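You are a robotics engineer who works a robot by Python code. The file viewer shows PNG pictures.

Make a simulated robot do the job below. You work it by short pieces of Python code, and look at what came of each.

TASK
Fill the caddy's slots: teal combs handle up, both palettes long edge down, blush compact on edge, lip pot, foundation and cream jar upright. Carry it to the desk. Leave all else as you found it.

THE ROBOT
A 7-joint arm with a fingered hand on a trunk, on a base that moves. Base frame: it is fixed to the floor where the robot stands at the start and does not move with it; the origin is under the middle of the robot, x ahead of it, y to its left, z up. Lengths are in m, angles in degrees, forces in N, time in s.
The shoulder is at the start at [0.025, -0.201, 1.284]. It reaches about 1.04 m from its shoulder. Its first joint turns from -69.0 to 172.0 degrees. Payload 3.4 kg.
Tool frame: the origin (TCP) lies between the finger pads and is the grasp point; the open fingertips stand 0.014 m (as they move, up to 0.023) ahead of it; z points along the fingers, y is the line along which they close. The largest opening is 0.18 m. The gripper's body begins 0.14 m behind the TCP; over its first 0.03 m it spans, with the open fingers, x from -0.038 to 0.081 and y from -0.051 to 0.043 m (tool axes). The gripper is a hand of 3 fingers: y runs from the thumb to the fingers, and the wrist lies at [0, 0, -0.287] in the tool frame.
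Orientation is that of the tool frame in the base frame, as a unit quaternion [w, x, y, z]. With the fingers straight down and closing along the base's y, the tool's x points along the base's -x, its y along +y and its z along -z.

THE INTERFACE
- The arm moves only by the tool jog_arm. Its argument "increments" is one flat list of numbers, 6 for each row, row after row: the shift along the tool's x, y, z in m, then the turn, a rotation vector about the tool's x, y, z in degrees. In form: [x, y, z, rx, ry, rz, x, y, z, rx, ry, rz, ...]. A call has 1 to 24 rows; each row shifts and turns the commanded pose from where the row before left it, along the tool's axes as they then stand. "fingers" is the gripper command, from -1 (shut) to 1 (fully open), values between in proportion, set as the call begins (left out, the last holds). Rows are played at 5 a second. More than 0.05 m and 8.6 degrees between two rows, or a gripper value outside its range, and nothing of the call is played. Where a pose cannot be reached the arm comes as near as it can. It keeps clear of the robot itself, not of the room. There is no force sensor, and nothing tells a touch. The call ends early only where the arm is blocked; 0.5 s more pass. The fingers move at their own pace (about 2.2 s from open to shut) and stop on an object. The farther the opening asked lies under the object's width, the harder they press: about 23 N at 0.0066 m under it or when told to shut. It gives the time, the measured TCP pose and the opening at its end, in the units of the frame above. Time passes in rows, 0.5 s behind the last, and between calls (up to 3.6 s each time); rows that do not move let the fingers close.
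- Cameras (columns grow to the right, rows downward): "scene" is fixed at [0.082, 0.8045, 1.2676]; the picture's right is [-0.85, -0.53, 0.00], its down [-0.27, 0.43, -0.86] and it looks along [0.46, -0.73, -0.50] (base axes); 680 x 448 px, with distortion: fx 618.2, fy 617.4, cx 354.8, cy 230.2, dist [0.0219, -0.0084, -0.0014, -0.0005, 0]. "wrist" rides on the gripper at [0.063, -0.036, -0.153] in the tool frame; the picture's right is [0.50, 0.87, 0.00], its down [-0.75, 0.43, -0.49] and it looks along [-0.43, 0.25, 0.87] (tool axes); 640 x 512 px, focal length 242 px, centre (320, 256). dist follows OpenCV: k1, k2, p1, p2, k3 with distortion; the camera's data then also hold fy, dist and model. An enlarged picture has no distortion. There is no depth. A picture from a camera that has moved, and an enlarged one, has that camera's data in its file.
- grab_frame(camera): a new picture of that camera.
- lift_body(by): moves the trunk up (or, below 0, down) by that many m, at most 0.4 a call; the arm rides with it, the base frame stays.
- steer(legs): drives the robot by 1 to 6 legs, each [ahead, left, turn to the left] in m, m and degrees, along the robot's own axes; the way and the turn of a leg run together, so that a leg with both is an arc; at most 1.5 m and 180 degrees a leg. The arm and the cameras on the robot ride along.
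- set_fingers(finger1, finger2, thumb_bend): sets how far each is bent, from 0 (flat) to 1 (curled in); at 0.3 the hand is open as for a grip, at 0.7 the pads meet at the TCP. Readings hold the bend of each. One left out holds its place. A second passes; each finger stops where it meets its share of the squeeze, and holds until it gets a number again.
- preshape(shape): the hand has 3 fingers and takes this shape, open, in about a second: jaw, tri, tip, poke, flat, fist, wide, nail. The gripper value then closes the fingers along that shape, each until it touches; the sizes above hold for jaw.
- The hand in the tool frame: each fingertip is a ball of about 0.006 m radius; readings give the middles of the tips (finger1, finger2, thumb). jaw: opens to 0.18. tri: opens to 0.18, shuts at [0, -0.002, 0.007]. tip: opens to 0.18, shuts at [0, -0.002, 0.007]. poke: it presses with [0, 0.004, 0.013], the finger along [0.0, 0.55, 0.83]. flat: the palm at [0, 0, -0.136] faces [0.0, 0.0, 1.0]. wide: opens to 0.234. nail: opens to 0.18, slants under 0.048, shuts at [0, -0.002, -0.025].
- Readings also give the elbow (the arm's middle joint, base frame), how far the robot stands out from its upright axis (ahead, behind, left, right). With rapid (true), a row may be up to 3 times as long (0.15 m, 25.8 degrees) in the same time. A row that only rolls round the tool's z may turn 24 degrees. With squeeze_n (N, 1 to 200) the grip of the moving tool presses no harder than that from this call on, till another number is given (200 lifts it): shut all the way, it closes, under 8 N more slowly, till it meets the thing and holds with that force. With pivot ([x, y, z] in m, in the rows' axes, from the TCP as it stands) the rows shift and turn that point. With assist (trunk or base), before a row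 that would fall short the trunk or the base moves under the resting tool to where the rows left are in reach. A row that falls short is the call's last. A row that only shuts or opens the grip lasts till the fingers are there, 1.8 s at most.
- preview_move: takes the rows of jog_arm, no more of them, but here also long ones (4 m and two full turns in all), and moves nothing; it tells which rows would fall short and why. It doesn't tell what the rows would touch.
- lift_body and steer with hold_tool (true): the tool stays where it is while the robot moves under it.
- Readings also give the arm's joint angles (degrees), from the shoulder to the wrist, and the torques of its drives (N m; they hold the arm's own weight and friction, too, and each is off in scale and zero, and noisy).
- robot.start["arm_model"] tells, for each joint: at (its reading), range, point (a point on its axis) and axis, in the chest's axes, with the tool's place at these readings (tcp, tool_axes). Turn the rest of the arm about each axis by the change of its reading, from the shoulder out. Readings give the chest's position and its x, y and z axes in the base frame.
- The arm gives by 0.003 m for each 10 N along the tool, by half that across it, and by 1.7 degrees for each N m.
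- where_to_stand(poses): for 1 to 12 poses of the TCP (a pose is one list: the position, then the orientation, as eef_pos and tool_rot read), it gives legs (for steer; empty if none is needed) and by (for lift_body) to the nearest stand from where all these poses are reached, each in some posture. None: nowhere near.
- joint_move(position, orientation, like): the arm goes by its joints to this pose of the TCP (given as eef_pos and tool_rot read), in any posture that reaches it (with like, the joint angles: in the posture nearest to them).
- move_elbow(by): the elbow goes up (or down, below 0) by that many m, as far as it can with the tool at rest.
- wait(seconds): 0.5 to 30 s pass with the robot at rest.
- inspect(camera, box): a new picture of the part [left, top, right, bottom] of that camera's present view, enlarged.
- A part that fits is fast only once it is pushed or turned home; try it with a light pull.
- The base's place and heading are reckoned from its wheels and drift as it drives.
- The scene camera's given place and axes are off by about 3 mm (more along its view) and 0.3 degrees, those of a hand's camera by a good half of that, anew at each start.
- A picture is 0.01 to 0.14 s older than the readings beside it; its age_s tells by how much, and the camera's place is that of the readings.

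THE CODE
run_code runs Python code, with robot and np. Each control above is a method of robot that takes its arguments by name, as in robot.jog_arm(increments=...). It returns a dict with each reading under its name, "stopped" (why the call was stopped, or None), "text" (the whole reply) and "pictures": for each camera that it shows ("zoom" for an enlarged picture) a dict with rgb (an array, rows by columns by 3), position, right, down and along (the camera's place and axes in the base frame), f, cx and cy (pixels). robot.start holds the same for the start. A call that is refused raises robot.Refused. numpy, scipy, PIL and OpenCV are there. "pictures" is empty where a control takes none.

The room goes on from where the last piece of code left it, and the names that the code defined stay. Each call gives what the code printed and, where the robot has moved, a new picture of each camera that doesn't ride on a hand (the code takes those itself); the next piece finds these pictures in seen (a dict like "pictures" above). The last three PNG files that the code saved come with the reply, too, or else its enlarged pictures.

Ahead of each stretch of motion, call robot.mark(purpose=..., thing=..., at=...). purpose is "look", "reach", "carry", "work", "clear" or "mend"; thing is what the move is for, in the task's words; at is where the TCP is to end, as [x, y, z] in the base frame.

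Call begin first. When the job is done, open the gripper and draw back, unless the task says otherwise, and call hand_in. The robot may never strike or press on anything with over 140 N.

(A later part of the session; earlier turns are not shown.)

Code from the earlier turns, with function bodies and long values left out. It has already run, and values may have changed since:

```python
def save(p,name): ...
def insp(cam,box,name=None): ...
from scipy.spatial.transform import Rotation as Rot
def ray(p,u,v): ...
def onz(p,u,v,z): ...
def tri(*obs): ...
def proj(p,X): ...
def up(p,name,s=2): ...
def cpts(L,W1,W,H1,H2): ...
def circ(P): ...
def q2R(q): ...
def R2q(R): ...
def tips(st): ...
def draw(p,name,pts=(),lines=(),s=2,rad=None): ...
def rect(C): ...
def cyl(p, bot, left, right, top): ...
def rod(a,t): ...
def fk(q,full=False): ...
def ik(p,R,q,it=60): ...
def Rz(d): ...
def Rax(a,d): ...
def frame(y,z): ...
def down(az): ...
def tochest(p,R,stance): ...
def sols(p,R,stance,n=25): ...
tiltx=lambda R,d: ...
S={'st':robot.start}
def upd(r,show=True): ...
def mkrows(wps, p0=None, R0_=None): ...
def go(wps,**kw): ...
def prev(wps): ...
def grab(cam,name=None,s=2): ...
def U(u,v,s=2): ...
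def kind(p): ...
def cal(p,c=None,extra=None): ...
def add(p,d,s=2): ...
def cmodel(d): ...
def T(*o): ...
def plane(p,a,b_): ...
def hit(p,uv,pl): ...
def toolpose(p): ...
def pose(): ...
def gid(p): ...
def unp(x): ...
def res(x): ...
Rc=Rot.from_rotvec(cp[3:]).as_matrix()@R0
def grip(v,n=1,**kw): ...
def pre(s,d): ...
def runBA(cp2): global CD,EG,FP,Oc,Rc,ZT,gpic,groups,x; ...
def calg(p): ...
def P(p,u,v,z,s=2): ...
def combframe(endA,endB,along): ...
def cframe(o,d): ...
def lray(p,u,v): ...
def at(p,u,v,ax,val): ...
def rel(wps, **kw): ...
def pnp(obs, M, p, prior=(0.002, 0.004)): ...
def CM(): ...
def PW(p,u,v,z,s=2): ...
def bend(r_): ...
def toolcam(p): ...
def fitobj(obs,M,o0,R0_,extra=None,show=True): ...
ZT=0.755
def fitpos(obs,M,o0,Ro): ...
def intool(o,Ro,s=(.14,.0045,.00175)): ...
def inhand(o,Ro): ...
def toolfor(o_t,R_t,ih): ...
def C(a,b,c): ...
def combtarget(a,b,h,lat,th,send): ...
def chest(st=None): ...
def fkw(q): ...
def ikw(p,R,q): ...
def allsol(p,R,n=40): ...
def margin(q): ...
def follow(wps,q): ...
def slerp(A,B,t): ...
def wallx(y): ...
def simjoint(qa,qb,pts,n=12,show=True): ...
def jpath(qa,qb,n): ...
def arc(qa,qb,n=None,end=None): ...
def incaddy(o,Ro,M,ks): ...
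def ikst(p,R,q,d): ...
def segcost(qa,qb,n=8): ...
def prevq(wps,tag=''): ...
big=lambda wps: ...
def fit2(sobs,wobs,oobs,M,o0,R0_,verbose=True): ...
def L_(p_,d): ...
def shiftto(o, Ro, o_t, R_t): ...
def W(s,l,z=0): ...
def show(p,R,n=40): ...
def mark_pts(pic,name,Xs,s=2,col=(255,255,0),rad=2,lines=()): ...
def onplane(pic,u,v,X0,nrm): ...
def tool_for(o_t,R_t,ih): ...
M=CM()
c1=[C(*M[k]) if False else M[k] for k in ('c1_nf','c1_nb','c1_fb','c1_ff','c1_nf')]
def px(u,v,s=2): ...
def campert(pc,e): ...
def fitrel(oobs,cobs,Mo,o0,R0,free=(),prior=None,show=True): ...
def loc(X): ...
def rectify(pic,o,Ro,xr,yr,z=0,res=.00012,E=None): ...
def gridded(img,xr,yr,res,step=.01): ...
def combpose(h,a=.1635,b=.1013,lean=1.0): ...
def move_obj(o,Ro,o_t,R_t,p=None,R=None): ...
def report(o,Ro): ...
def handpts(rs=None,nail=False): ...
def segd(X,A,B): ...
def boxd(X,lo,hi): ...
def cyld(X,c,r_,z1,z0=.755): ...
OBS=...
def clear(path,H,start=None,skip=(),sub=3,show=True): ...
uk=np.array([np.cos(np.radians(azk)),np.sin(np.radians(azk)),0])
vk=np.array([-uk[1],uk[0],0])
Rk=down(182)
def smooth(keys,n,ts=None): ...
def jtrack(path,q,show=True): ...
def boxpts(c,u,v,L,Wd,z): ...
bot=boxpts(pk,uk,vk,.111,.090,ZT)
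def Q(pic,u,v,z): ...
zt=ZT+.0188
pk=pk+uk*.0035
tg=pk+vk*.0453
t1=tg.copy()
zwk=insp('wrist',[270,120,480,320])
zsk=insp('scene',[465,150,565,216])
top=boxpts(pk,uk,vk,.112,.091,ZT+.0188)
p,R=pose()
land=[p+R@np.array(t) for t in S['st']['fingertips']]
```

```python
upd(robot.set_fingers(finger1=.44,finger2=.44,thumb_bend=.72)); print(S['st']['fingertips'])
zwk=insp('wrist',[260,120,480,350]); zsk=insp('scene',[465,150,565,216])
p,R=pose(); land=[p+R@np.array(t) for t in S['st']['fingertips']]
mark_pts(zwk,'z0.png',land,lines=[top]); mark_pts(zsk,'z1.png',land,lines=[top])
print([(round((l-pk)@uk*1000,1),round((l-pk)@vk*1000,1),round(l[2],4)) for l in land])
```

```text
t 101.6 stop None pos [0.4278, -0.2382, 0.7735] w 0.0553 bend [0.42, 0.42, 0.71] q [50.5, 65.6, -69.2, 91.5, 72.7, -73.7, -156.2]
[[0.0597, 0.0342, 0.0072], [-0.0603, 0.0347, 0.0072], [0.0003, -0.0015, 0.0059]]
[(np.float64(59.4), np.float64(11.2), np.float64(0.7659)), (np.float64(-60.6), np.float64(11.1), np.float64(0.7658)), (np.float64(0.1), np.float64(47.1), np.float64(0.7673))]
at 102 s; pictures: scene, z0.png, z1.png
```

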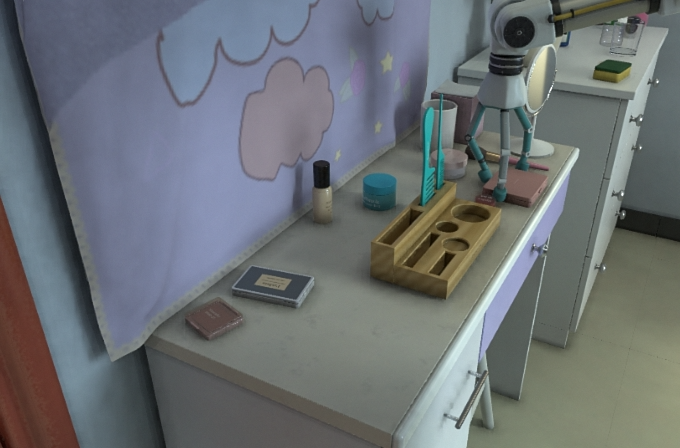

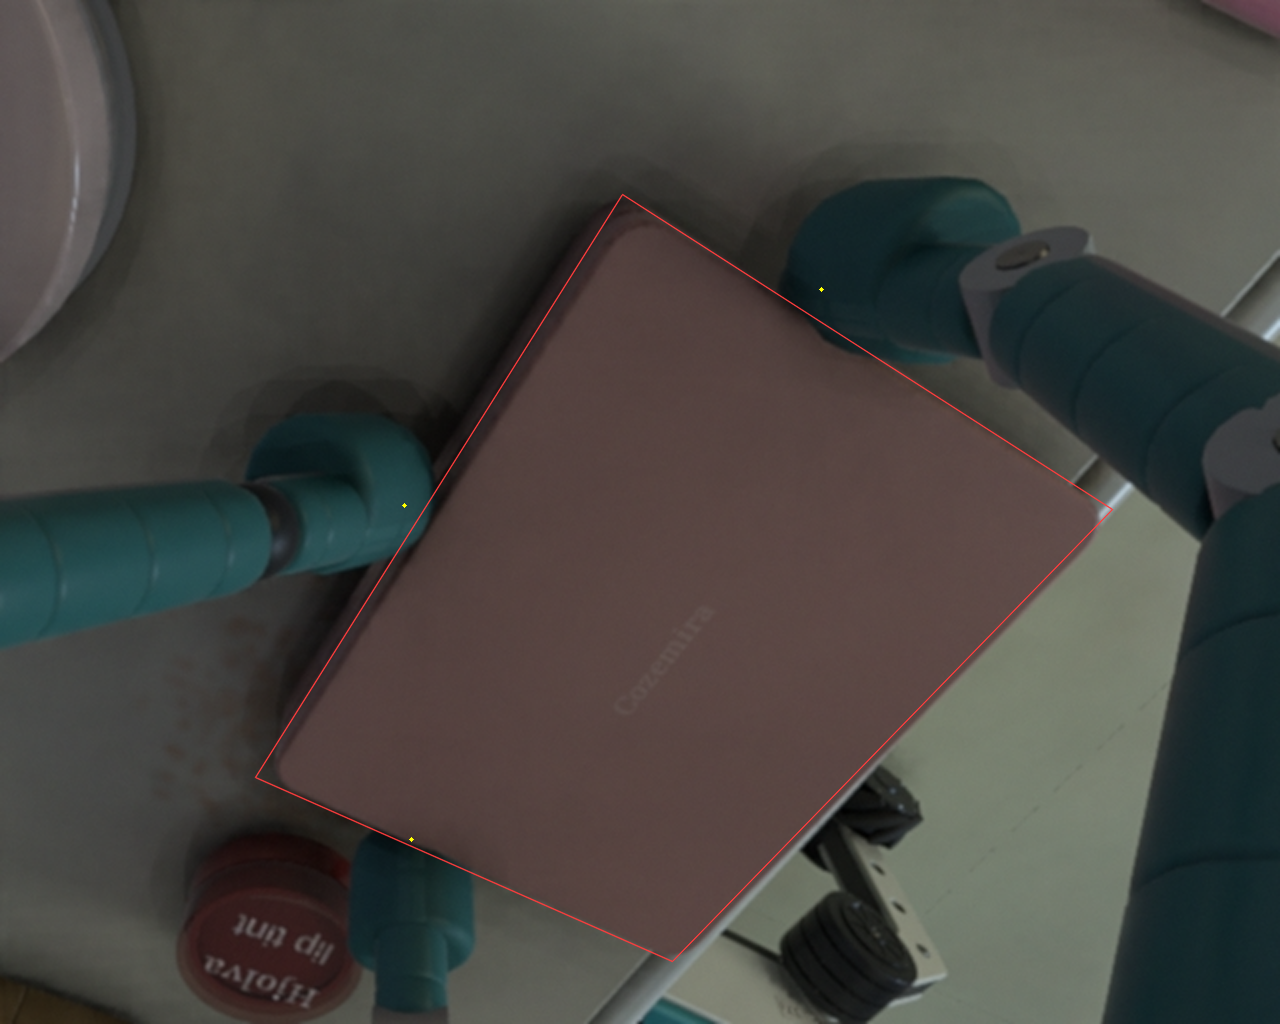

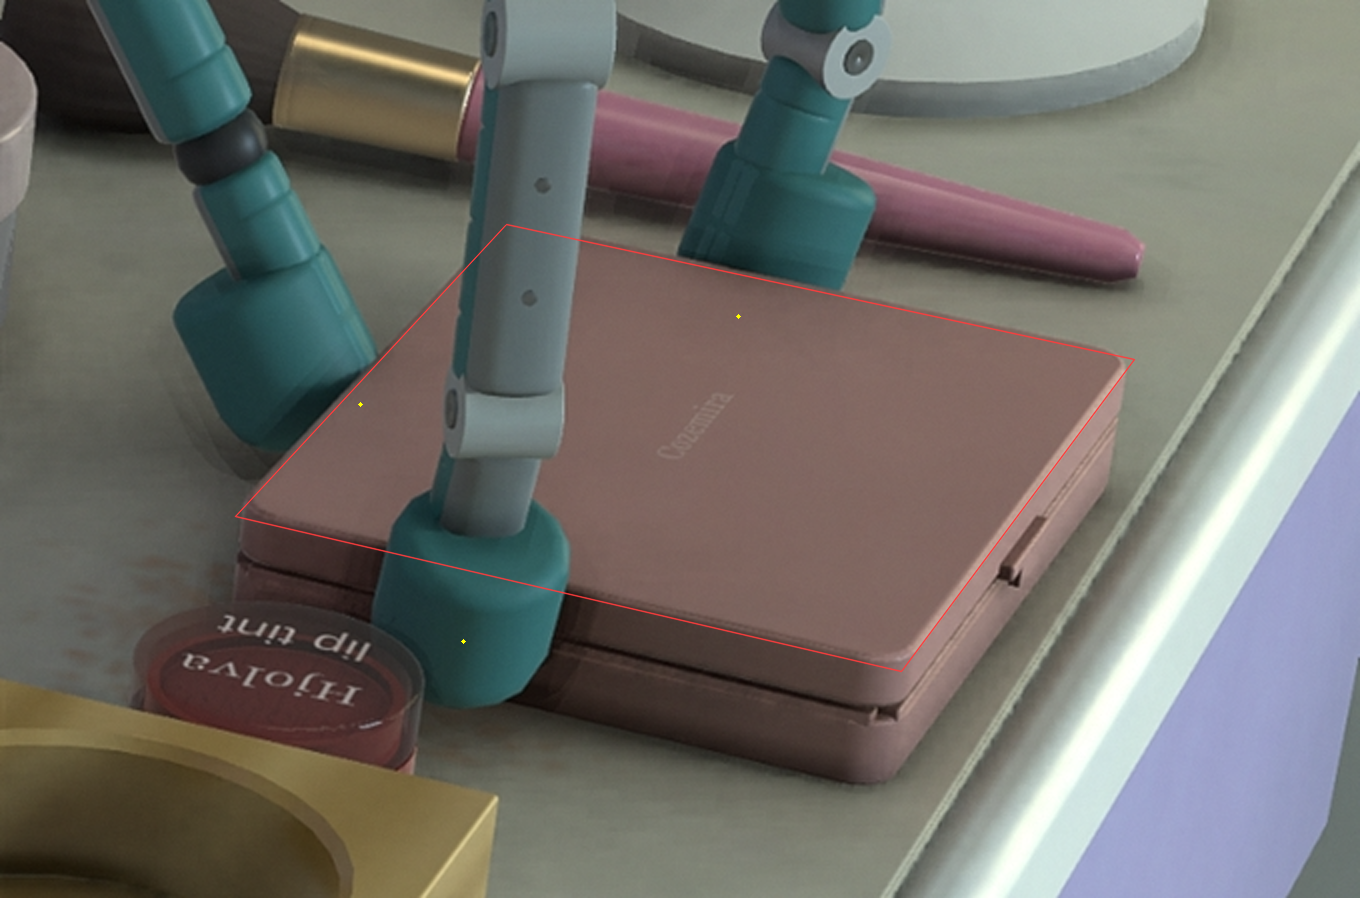

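```python
zc=insp('scene',[390,95,470,215])
mark_pts(zc,'z0.png',[],lines=[c1]+[[C(a,.099,.06),C(a,.099,.23)] for a in (.11,.13,.15)]+[[C(.11,.099,c_),C(.19,.099,c_)] for c_ in (.10,.14,.18,.22)])
```

```text
at 102 s; pictures: z0.png
```

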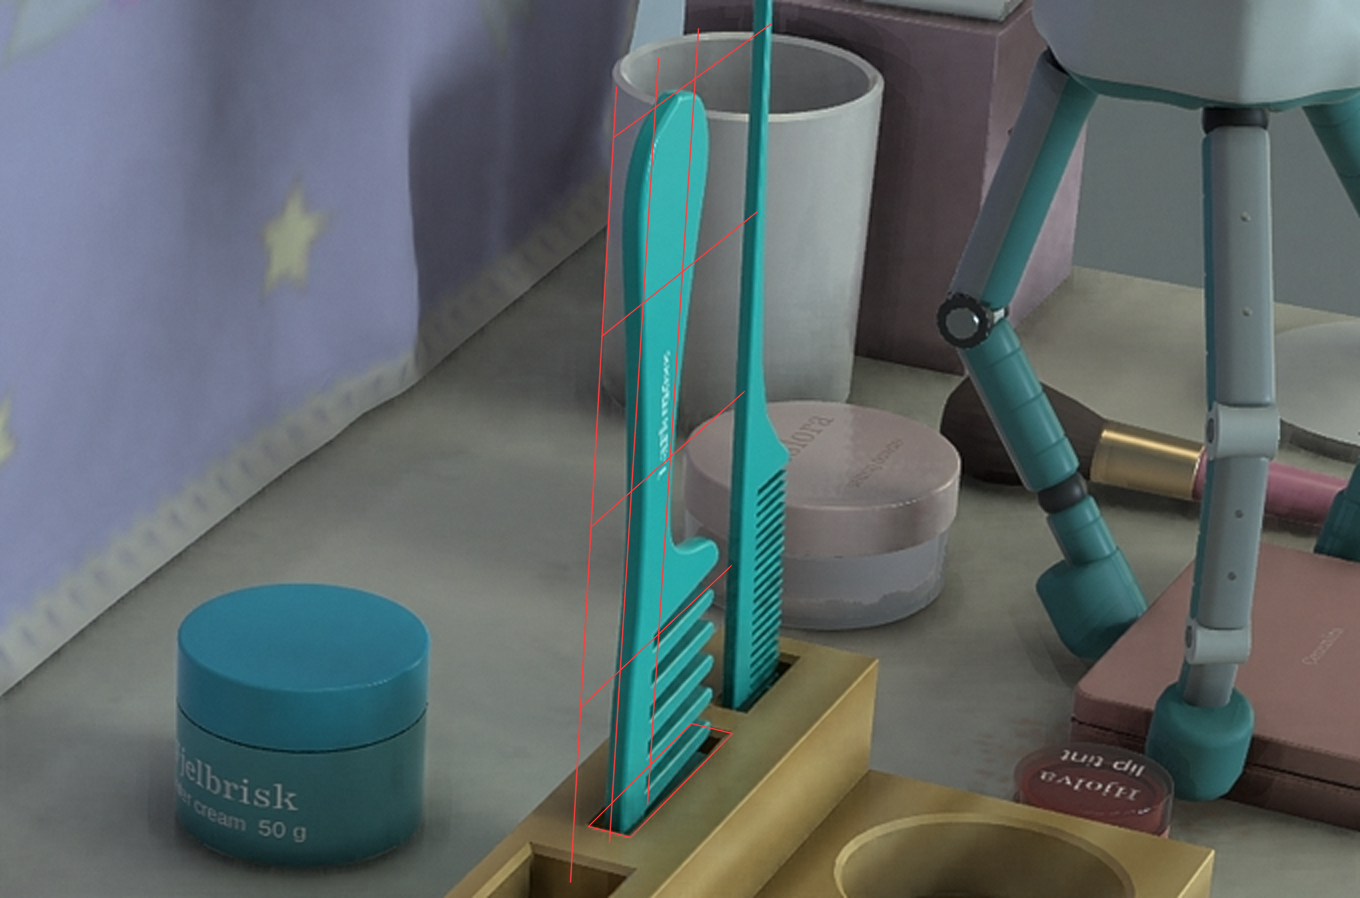

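```python
p,R=pose()
oK=pk-vk*.0015+uk*.0; oK[2]=ZT+.0098
RK=np.c_[uk,vk,[0,0,1]]
ihK=(R.T@(oK-p),R.T@RK); print(ihK)
DK=np.array([.111,.0895,.0195])
Redge=np.c_[Rc[:,0],Rc[:,2],-Rc[:,1]]
def edgepose(a,b,cbot,D): return C(a,b,cbot+D[1]/2),Redge
def boxsph(ih,D,n=(7,6,2),rad=.001):
    g=np.stack(np.meshgrid(*[np.linspace(-d/2,d/2,k) for d,k in zip(D,n)]),-1).reshape(-1,3)
    return np.c_[ih[0]+g@ih[1].T,np.full(len(g),rad)]
HK=np.vstack([handpts([.0695,.0695,.002]),boxsph(ihK,DK)])
ph,Rh=tool_for(*edgepose(.0633,.1013,.0597+.016,DK),ihK); print(ph,Rh)
p1=p+[0,0,.03]
keys=[(p1,R),(np.array([.41,-.215,.875]),Rz(-15)@slerp(Rh,R,.7)),(np.array([.378,-.11,.935]),Rz(-15)@slerp(Rh,R,.27)),(np.array([.372,.02,.94]),Rz(-5)@slerp(Rh,R,.03)),(np.array([.40,.088,.935]),Rh),(ph+[0,0,.002],Rh),(ph,Rh)]
A=[(p+[0,0,.012],R,.012,8),(p1,R,.02,8)]+smooth(keys[:-2]+[keys[-1]],20)
qn=np.array(S['st']['joint angles'])
jtrack(A,qn); clear(A,HK); prevq(A)
```

```text
(array([0.   , 0.047, 0.008]), array([[ 1.   , -0.004,  0.001],
       [-0.004, -1.   , -0.006],
       [ 0.001,  0.006, -1.   ]]))
[0.438 0.088 0.925] [[ 0.059  0.005  0.998]
 [-0.998  0.004  0.059]
 [-0.004 -1.     0.006]]
[ 0.427 -0.24   0.785] [  51.   66.  -69.   92.   73.  -75. -156.] 0 dq 1
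[ 0.427 -0.24   0.803] [  52.   67.  -68.   93.   74.  -77. -156.] 0 dq 2
[ 0.424 -0.239  0.818] [  51.   71.  -68.  100.   71.  -72. -149.] 0 dq 7
[ 0.421 -0.235  0.832] [  49.   75.  -67.  106.   68.  -68. -141.] 0 dq 8
[ 0.418 -0.231  0.846] [  47.   79.  -67.  112.   62.  -64. -133.] 0 dq 8
[ 0.415 -0.225  0.859] [  44.   82.  -68.  118.   55.  -60. -124.] 0 dq 8
[ 0.412 -0.218  0.87 ] [  42.   85.  -69.  122.   47.  -56. -116.] 0 dq 9
[ 0.408 -0.211  0.881] [  39.   88.  -70.  126.   36.  -52. -108.] 0 dq 10
[ 0.403 -0.201  0.892] [ 36.  90. -72. 129.  24. -50. -98.] 0 dq 13
[ 0.398 -0.188  0.903] [ 34.  91. -74. 132.  10. -50. -88.] 0 dq 14
[ 0.392 -0.173  0.914] [ 32.  91. -77. 133.  -3. -52. -78.] 0 dq 13
[ 0.387 -0.155  0.923] [ 30.  90. -79. 134. -16. -56. -71.] 0 dq 12
[ 0.382 -0.137  0.93 ] [ 28.  88. -81. 135. -26. -61. -66.] 0 dq 10
[ 0.379 -0.116  0.934] [ 26.  84. -83. 134. -35. -67. -63.] 0 dq 9
[ 0.377 -0.093  0.936] [ 24.  79. -85. 132. -43. -72. -61.] 0 dq 8
[ 0.375 -0.064  0.938] [ 22.  75. -86. 129. -52. -75. -60.] 0 dq 9
[ 0.373 -0.031  0.939] [ 22.  70. -87. 125. -61. -77. -60.] 0 dq 8
[0.372 0.003 0.94 ] [ 21.  65. -88. 122. -67. -78. -60.] 0 dq 6
[0.374 0.036 0.94 ] [ 22.  61. -89. 120. -69. -78. -61.] 0 dq 4
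[0.386 0.074 0.938] [ 23.  57. -89. 117. -71. -76. -63.] 0 dq 5
[0.404 0.088 0.934] [ 25.  54. -88. 115. -70. -74. -63.] 0 dq 3
[0.438 0.088 0.925] [ 27.  52. -87. 110. -68. -71. -61.] 0 dq 4
{'front': (44, 21, 73), 'back': (15, 21, 72), 'tail': (46, 14, 130), 'wide': (-7, 21, 17), 'table': (3, 0, 72), 'lip': (14, 0, 34), 'powder': (24, 0, 47), 'mirror': (60, 3, 58)}
 22 rows: every row is in reach
at 102 s; pictures: scene
```

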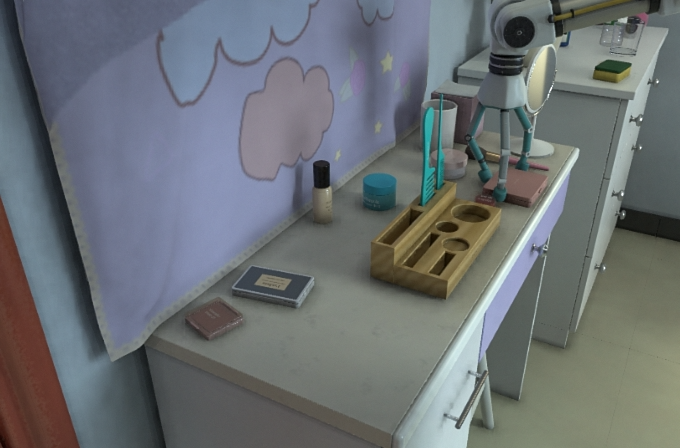

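```python
OBS['wide']=lambda X:np.minimum(np.minimum(boxd(X,[.136,.098,.05],[.187,.105,.115]),boxd(X,[.137,.098,.115],[.16,.106,.16])),boxd(X,[.126,.098,.165],[.163,.108,.22]))
robot.mark(purpose='carry',thing='pink palette',at=[float(ph[0]),float(ph[1]),float(ph[2]-.057)])
go([(p+[0,0,.008],R,.008,8),(p1,R,.012,8)])
print(S['st']['fingertips'])
zwk=insp('wrist',[260,120,480,350]); zsk=insp('scene',[465,140,565,216])
p,R=pose(); o_,R_=p+R@ihK[0],R@ihK[1]
def boxlines(o,Ro,D):
    c=lambda i,j,k:o+Ro@(np.array([i,j,k])*D/2)
    return [[c(1,1,k),c(1,-1,k),c(-1,-1,k),c(-1,1,k),c(1,1,k)] for k in (1,-1)]
mark_pts(zwk,'z0.png',[],lines=boxlines(o_,R_,DK)); mark_pts(zsk,'z1.png',[],lines=boxlines(o_,R_,DK))
```

```text
t 103.0 stop None pos [0.4281, -0.2369, 0.8042] w 0.0547 bend [0.42, 0.42, 0.72] q [52.2, 67.3, -67.9, 94.5, 73.8, -76.7, -155.4]
  err mm [1.023 1.961 1.63 ] deg [ 0.005 -0.116  0.081]
[[0.0597, 0.0342, 0.0072], [-0.058, 0.035, 0.0068], [-0.0005, -0.0014, 0.005]]
at 103 s; pictures: scene, z0.png, z1.png
```

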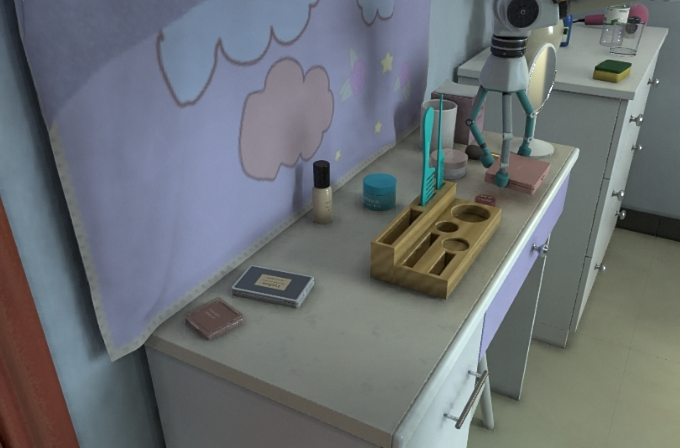

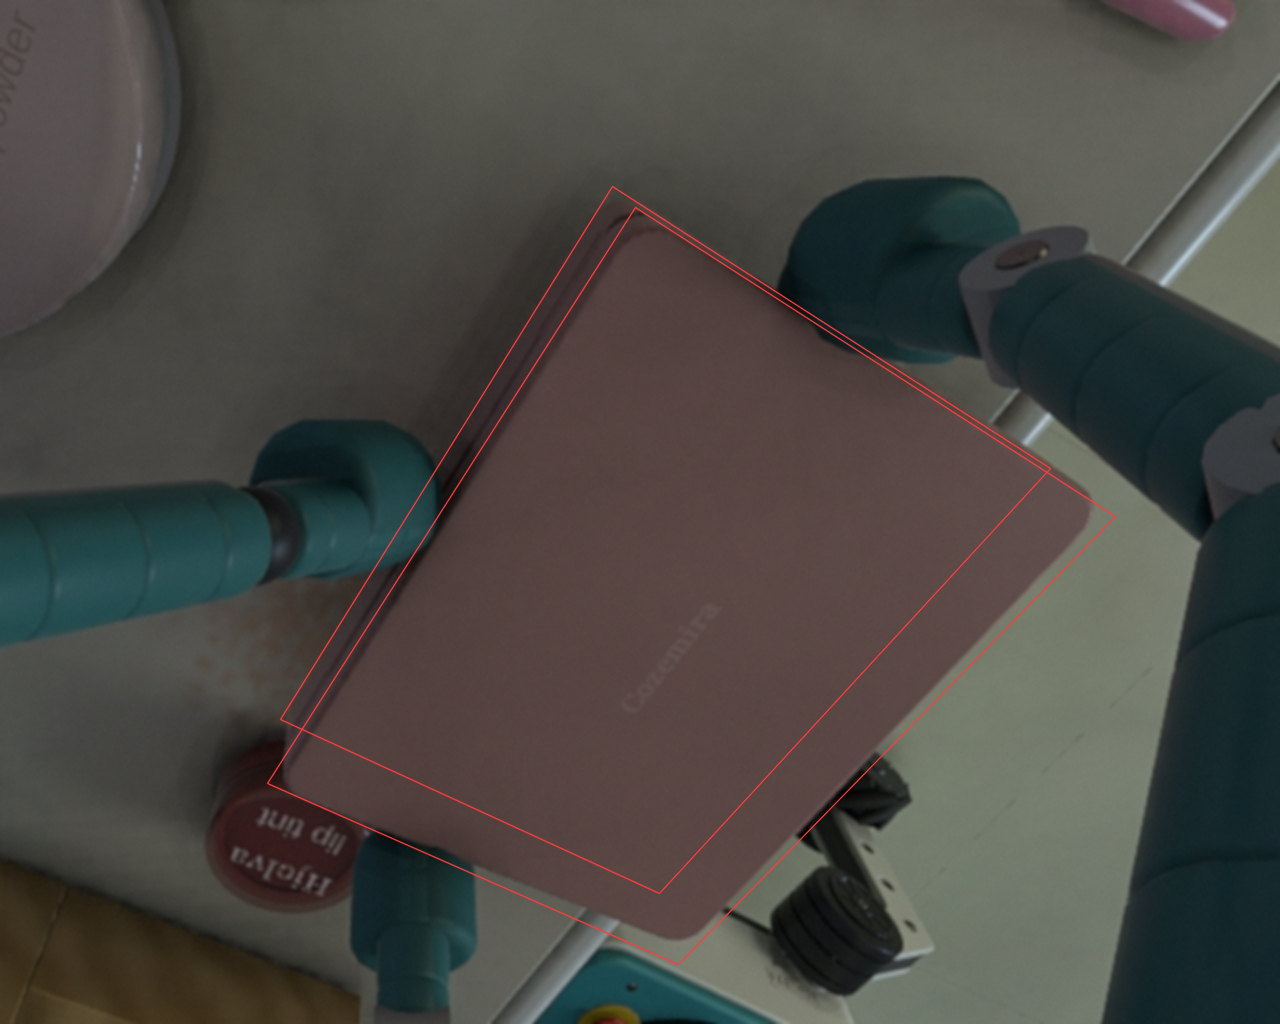

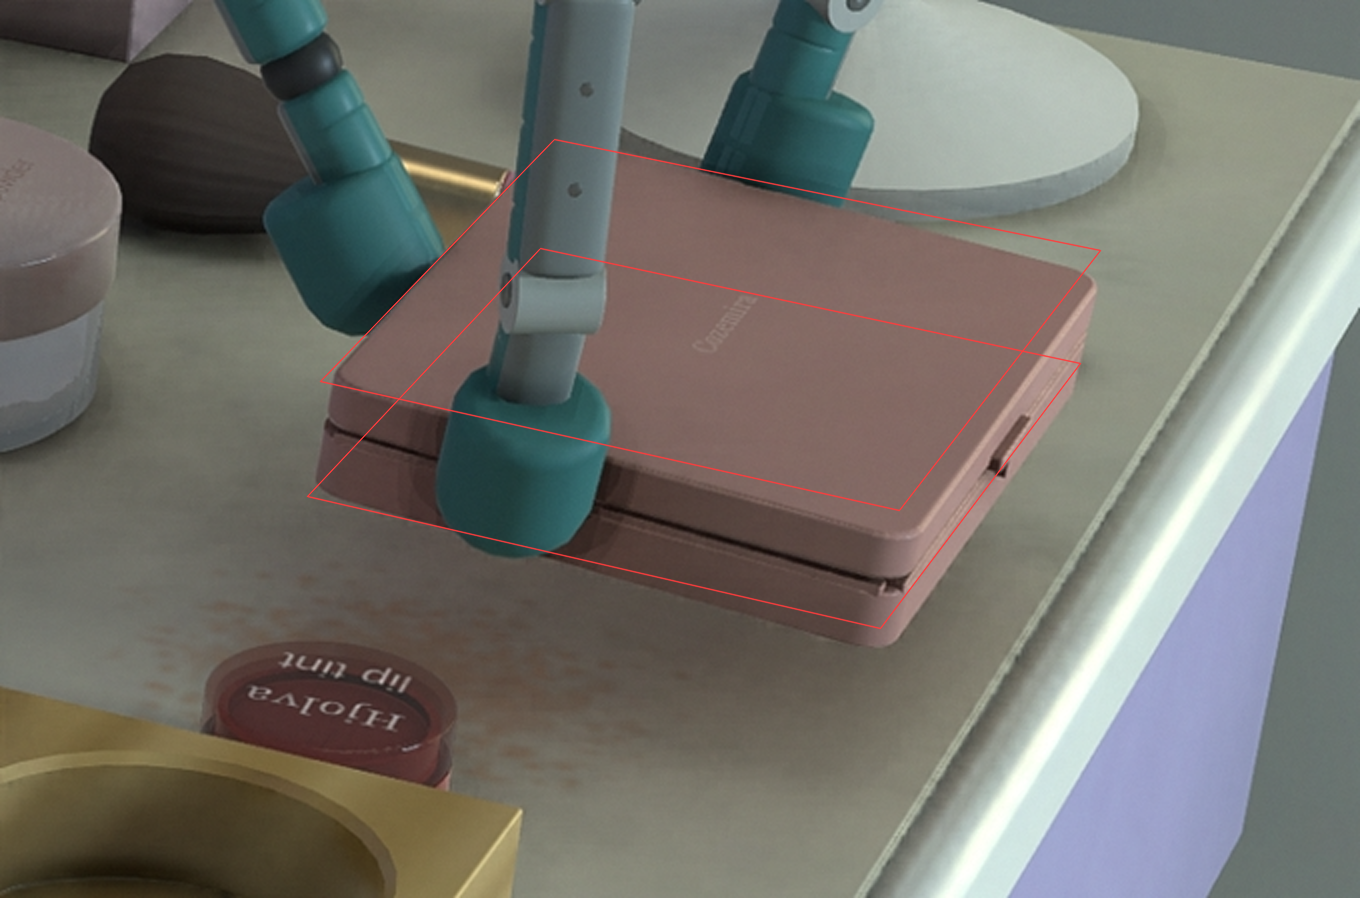

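```python
piv=np.array([0,.0345,.007]); dR=Rot.from_rotvec([np.radians(3.2),0,0]).as_matrix()
ihK2=(piv+dR@(ihK[0]+[0,.001,0]-piv),dR@ihK[1])
o_,R_=p+R@ihK2[0],R@ihK2[1]
mark_pts(zsk,'z1.png',[],lines=boxlines(o_,R_,DK))
HK=np.vstack([handpts([.0695,.0695,.002]),boxsph(ihK2,DK)])
ph,Rh=tool_for(*edgepose(.0605,.1005,.0597+.017,DK),ihK2); print(ph,Rh)
keys=[(p,R),(np.array([.41,-.215,.875]),Rz(-15)@slerp(Rh,R,.7)),(np.array([.378,-.11,.935]),Rz(-15)@slerp(Rh,R,.27)),(np.array([.372,.02,.94]),Rz(-5)@slerp(Rh,R,.03)),(np.array([.40,.09,.936]),Rh),(ph,Rh)]
A=smooth(keys,22,ts=[0,.26,.58,.77,.89,1])
jtrack(A,np.array(S['st']['joint angles']),show=False); clear(A,HK); prevq(A)
rows=np.array(mkrows(A)); print(np.linalg.norm(rows[:,:3],axis=1),np.linalg.norm(rows[:,3:],axis=1))
```

```text
[0.439 0.091 0.927] [[ 0.059 -0.05   0.997]
 [-0.998  0.001  0.06 ]
 [-0.004 -0.999 -0.05 ]]
{'front': (44, 9, 60), 'back': (16, 21, 73), 'tail': (48, 12, 130), 'wide': (9, 21, 16), 'table': (29, 0, 60), 'lip': (25, 0, 35), 'powder': (43, 0, 50)}
 22 rows: every row is in reach
[0.014 0.014 0.014 0.013 0.013 0.013 0.014 0.017 0.018 0.019 0.02  0.021 0.021 0.028 0.033 0.034 0.031 0.034 0.032 0.015 0.016 0.018] [5.678 5.626 5.45  5.199 4.959 4.874 5.08  5.278 5.401 5.451 5.427 5.334 5.225 6.116 6.615 5.844 3.783 2.819 2.251 0.45  0.    0.   ]
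at 103 s; pictures: scene, z1.png
```

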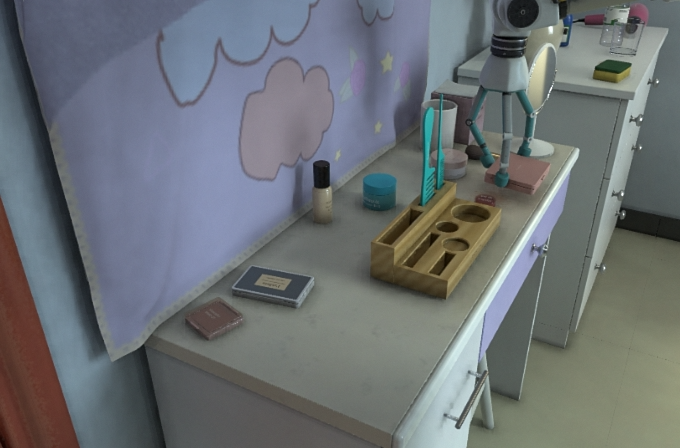

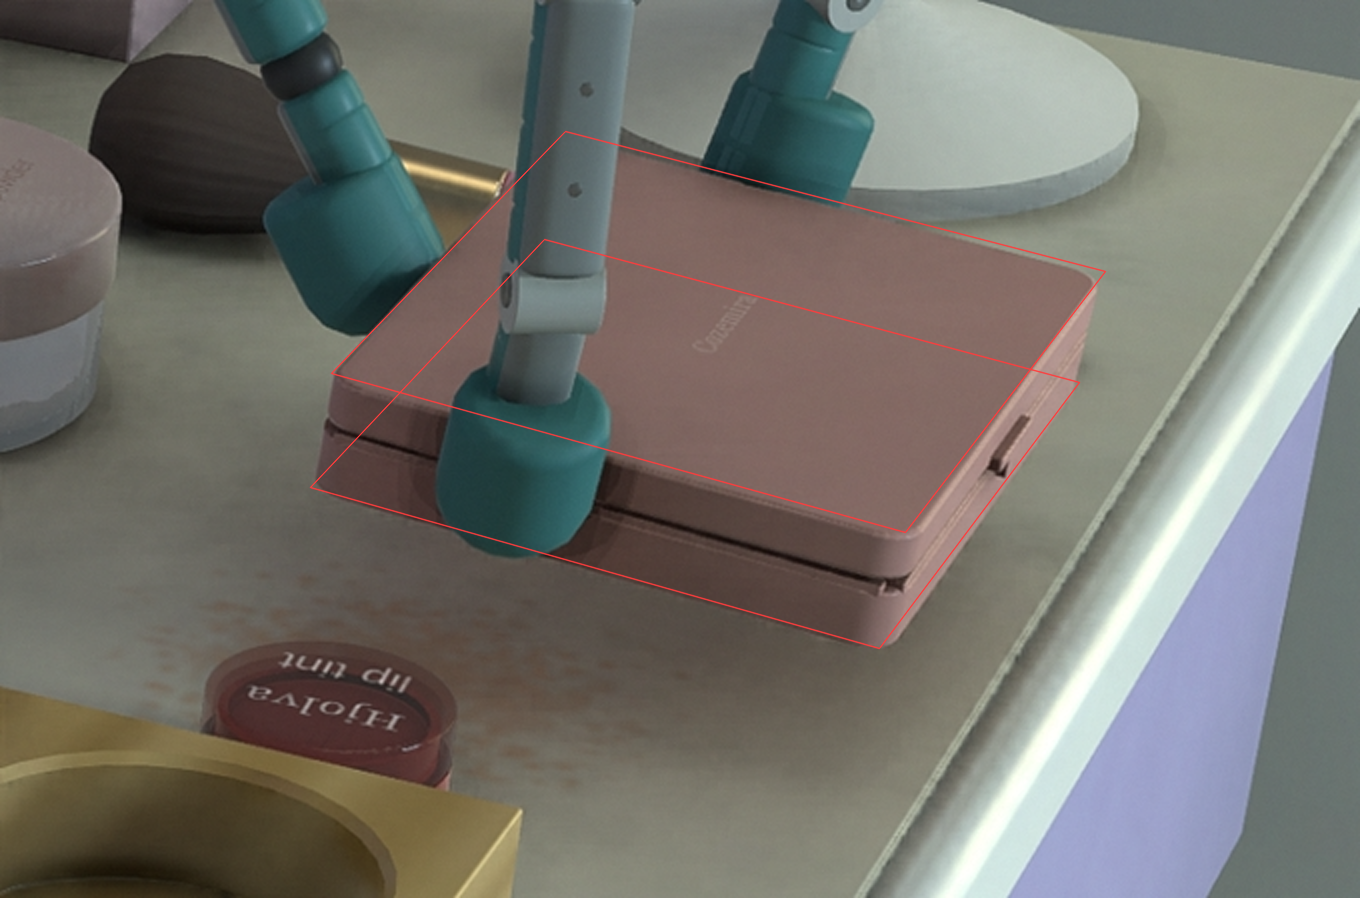

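```python
go(A)
print(S['st']['fingertips'])
p,R=pose(); o_,R_=p+R@ihK2[0],R@ihK2[1]
bk=[M[k] for k in ('bk_nf','bk_nb','bk_fb','bk_ff','bk_nf')]
pw=grab('wrist','w0.png'); zsk=insp('scene',[350,130,470,255]); zwk=insp('wrist',[280,160,560,400])
mark_pts(zsk,'z0.png',[],lines=boxlines(o_,R_,DK)+[bk]); mark_pts(zwk,'z1.png',[],lines=boxlines(o_,R_,DK)+[bk])
```

```text
t 108.0 stop None pos [0.4369, 0.0915, 0.9278] w 0.054 bend [0.42, 0.42, 0.73] q [29.0, 54.0, -88.4, 114.1, -63.5, -70.8, -64.1]
  err mm [-2.209 -0.963  0.67 ] deg [0.147 0.095 0.278]
[[0.0597, 0.0342, 0.0072], [-0.058, 0.035, 0.0068], [0.0011, -0.0003, 0.0059]]
at 108 s; pictures: scene, w0.png, z0.png, z1.png
```

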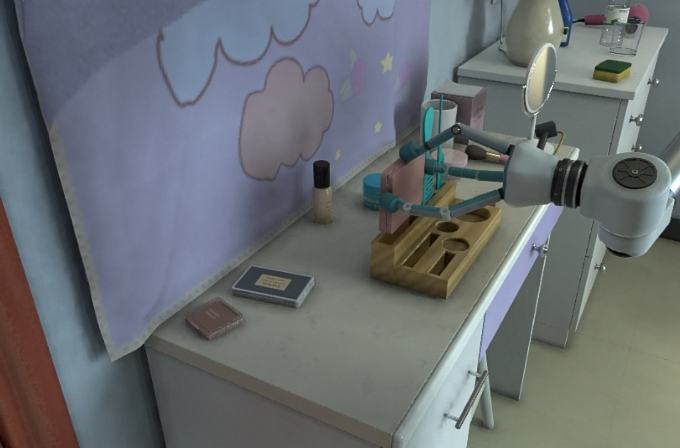

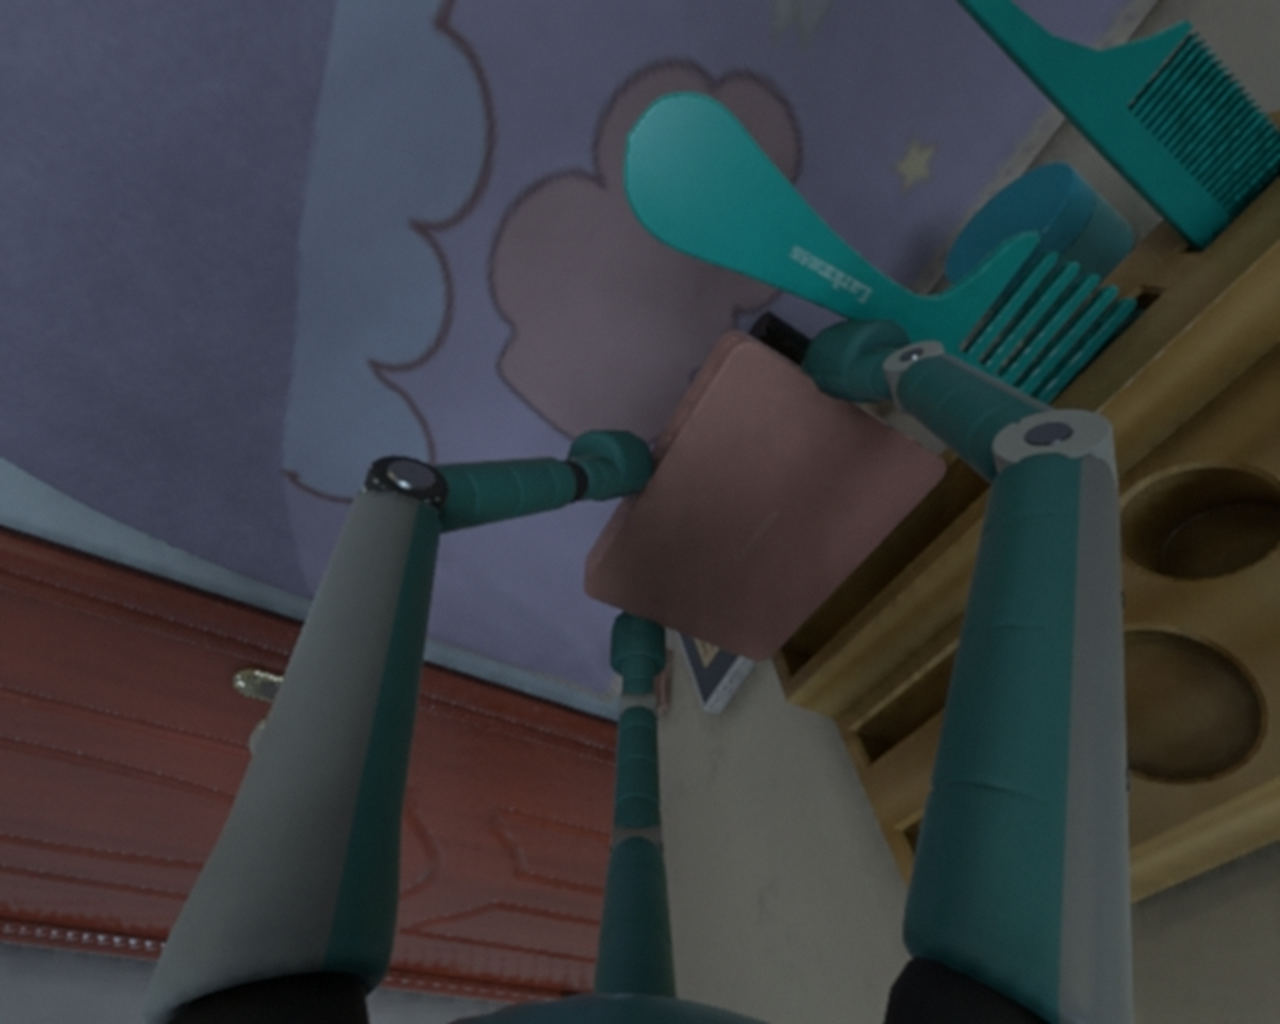

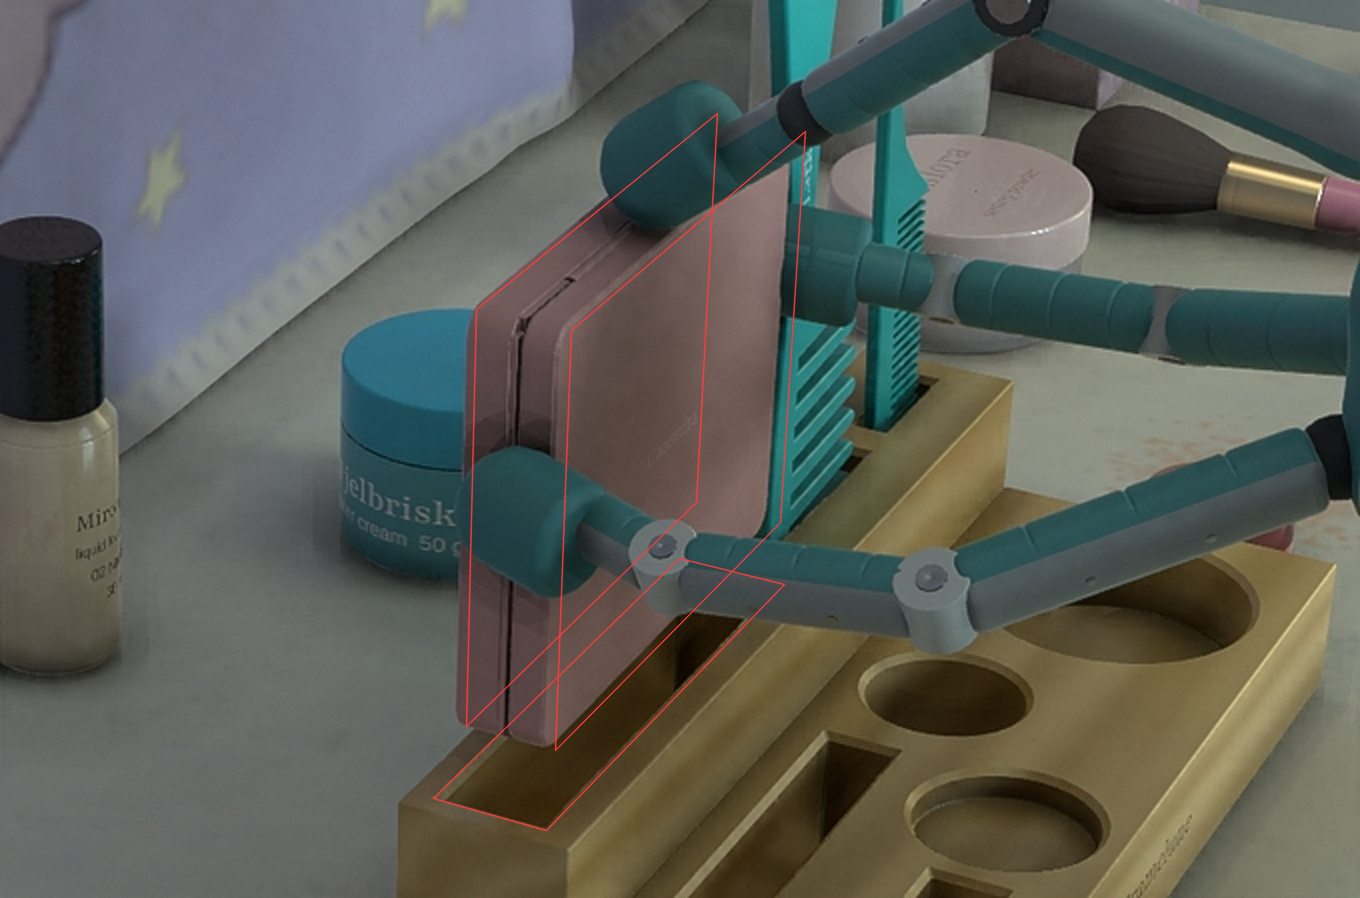

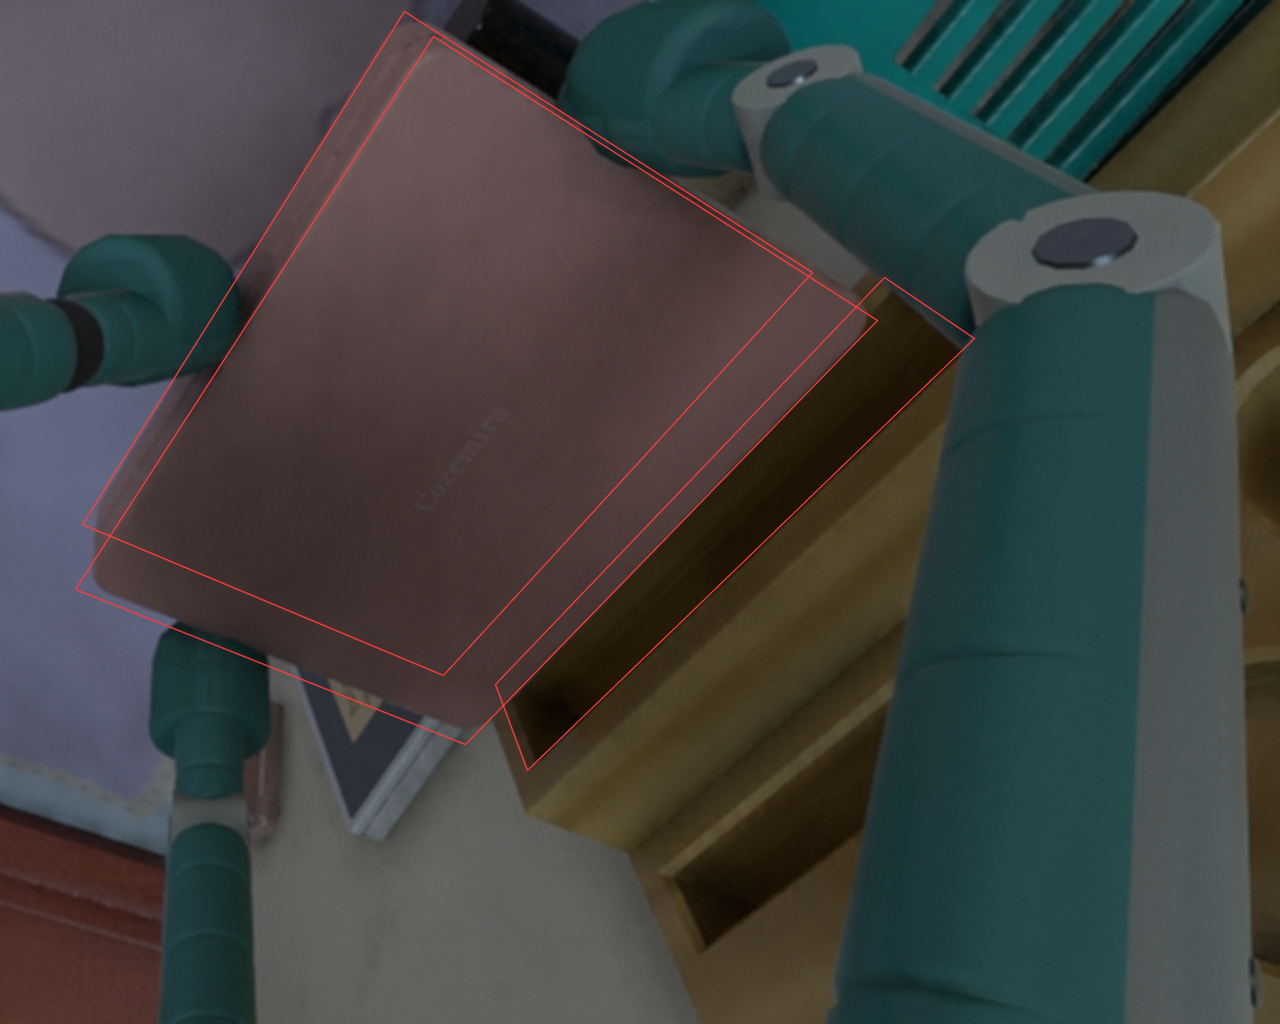

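```python
zs1=insp('scene',[360,200,440,253]); zs2=insp('scene',[365,150,445,203]); zw1=insp('wrist',[330,220,510,380])
bl=boxlines(o_,R_,DK)
mark_pts(zs1,'z0.png',[M[k] for k in M]); mark_pts(zs2,'z1.png',[M[k] for k in M]); 
zw1b=dict(zw1); zw1b['rgb']=np.clip(zw1['rgb']*1.8,0,255).astype(np.uint8); mark_pts(zw1b,'z2.png',[M[k] for k in M])
```

```text
at 108 s; pictures: z0.png, z1.png, z2.png
```

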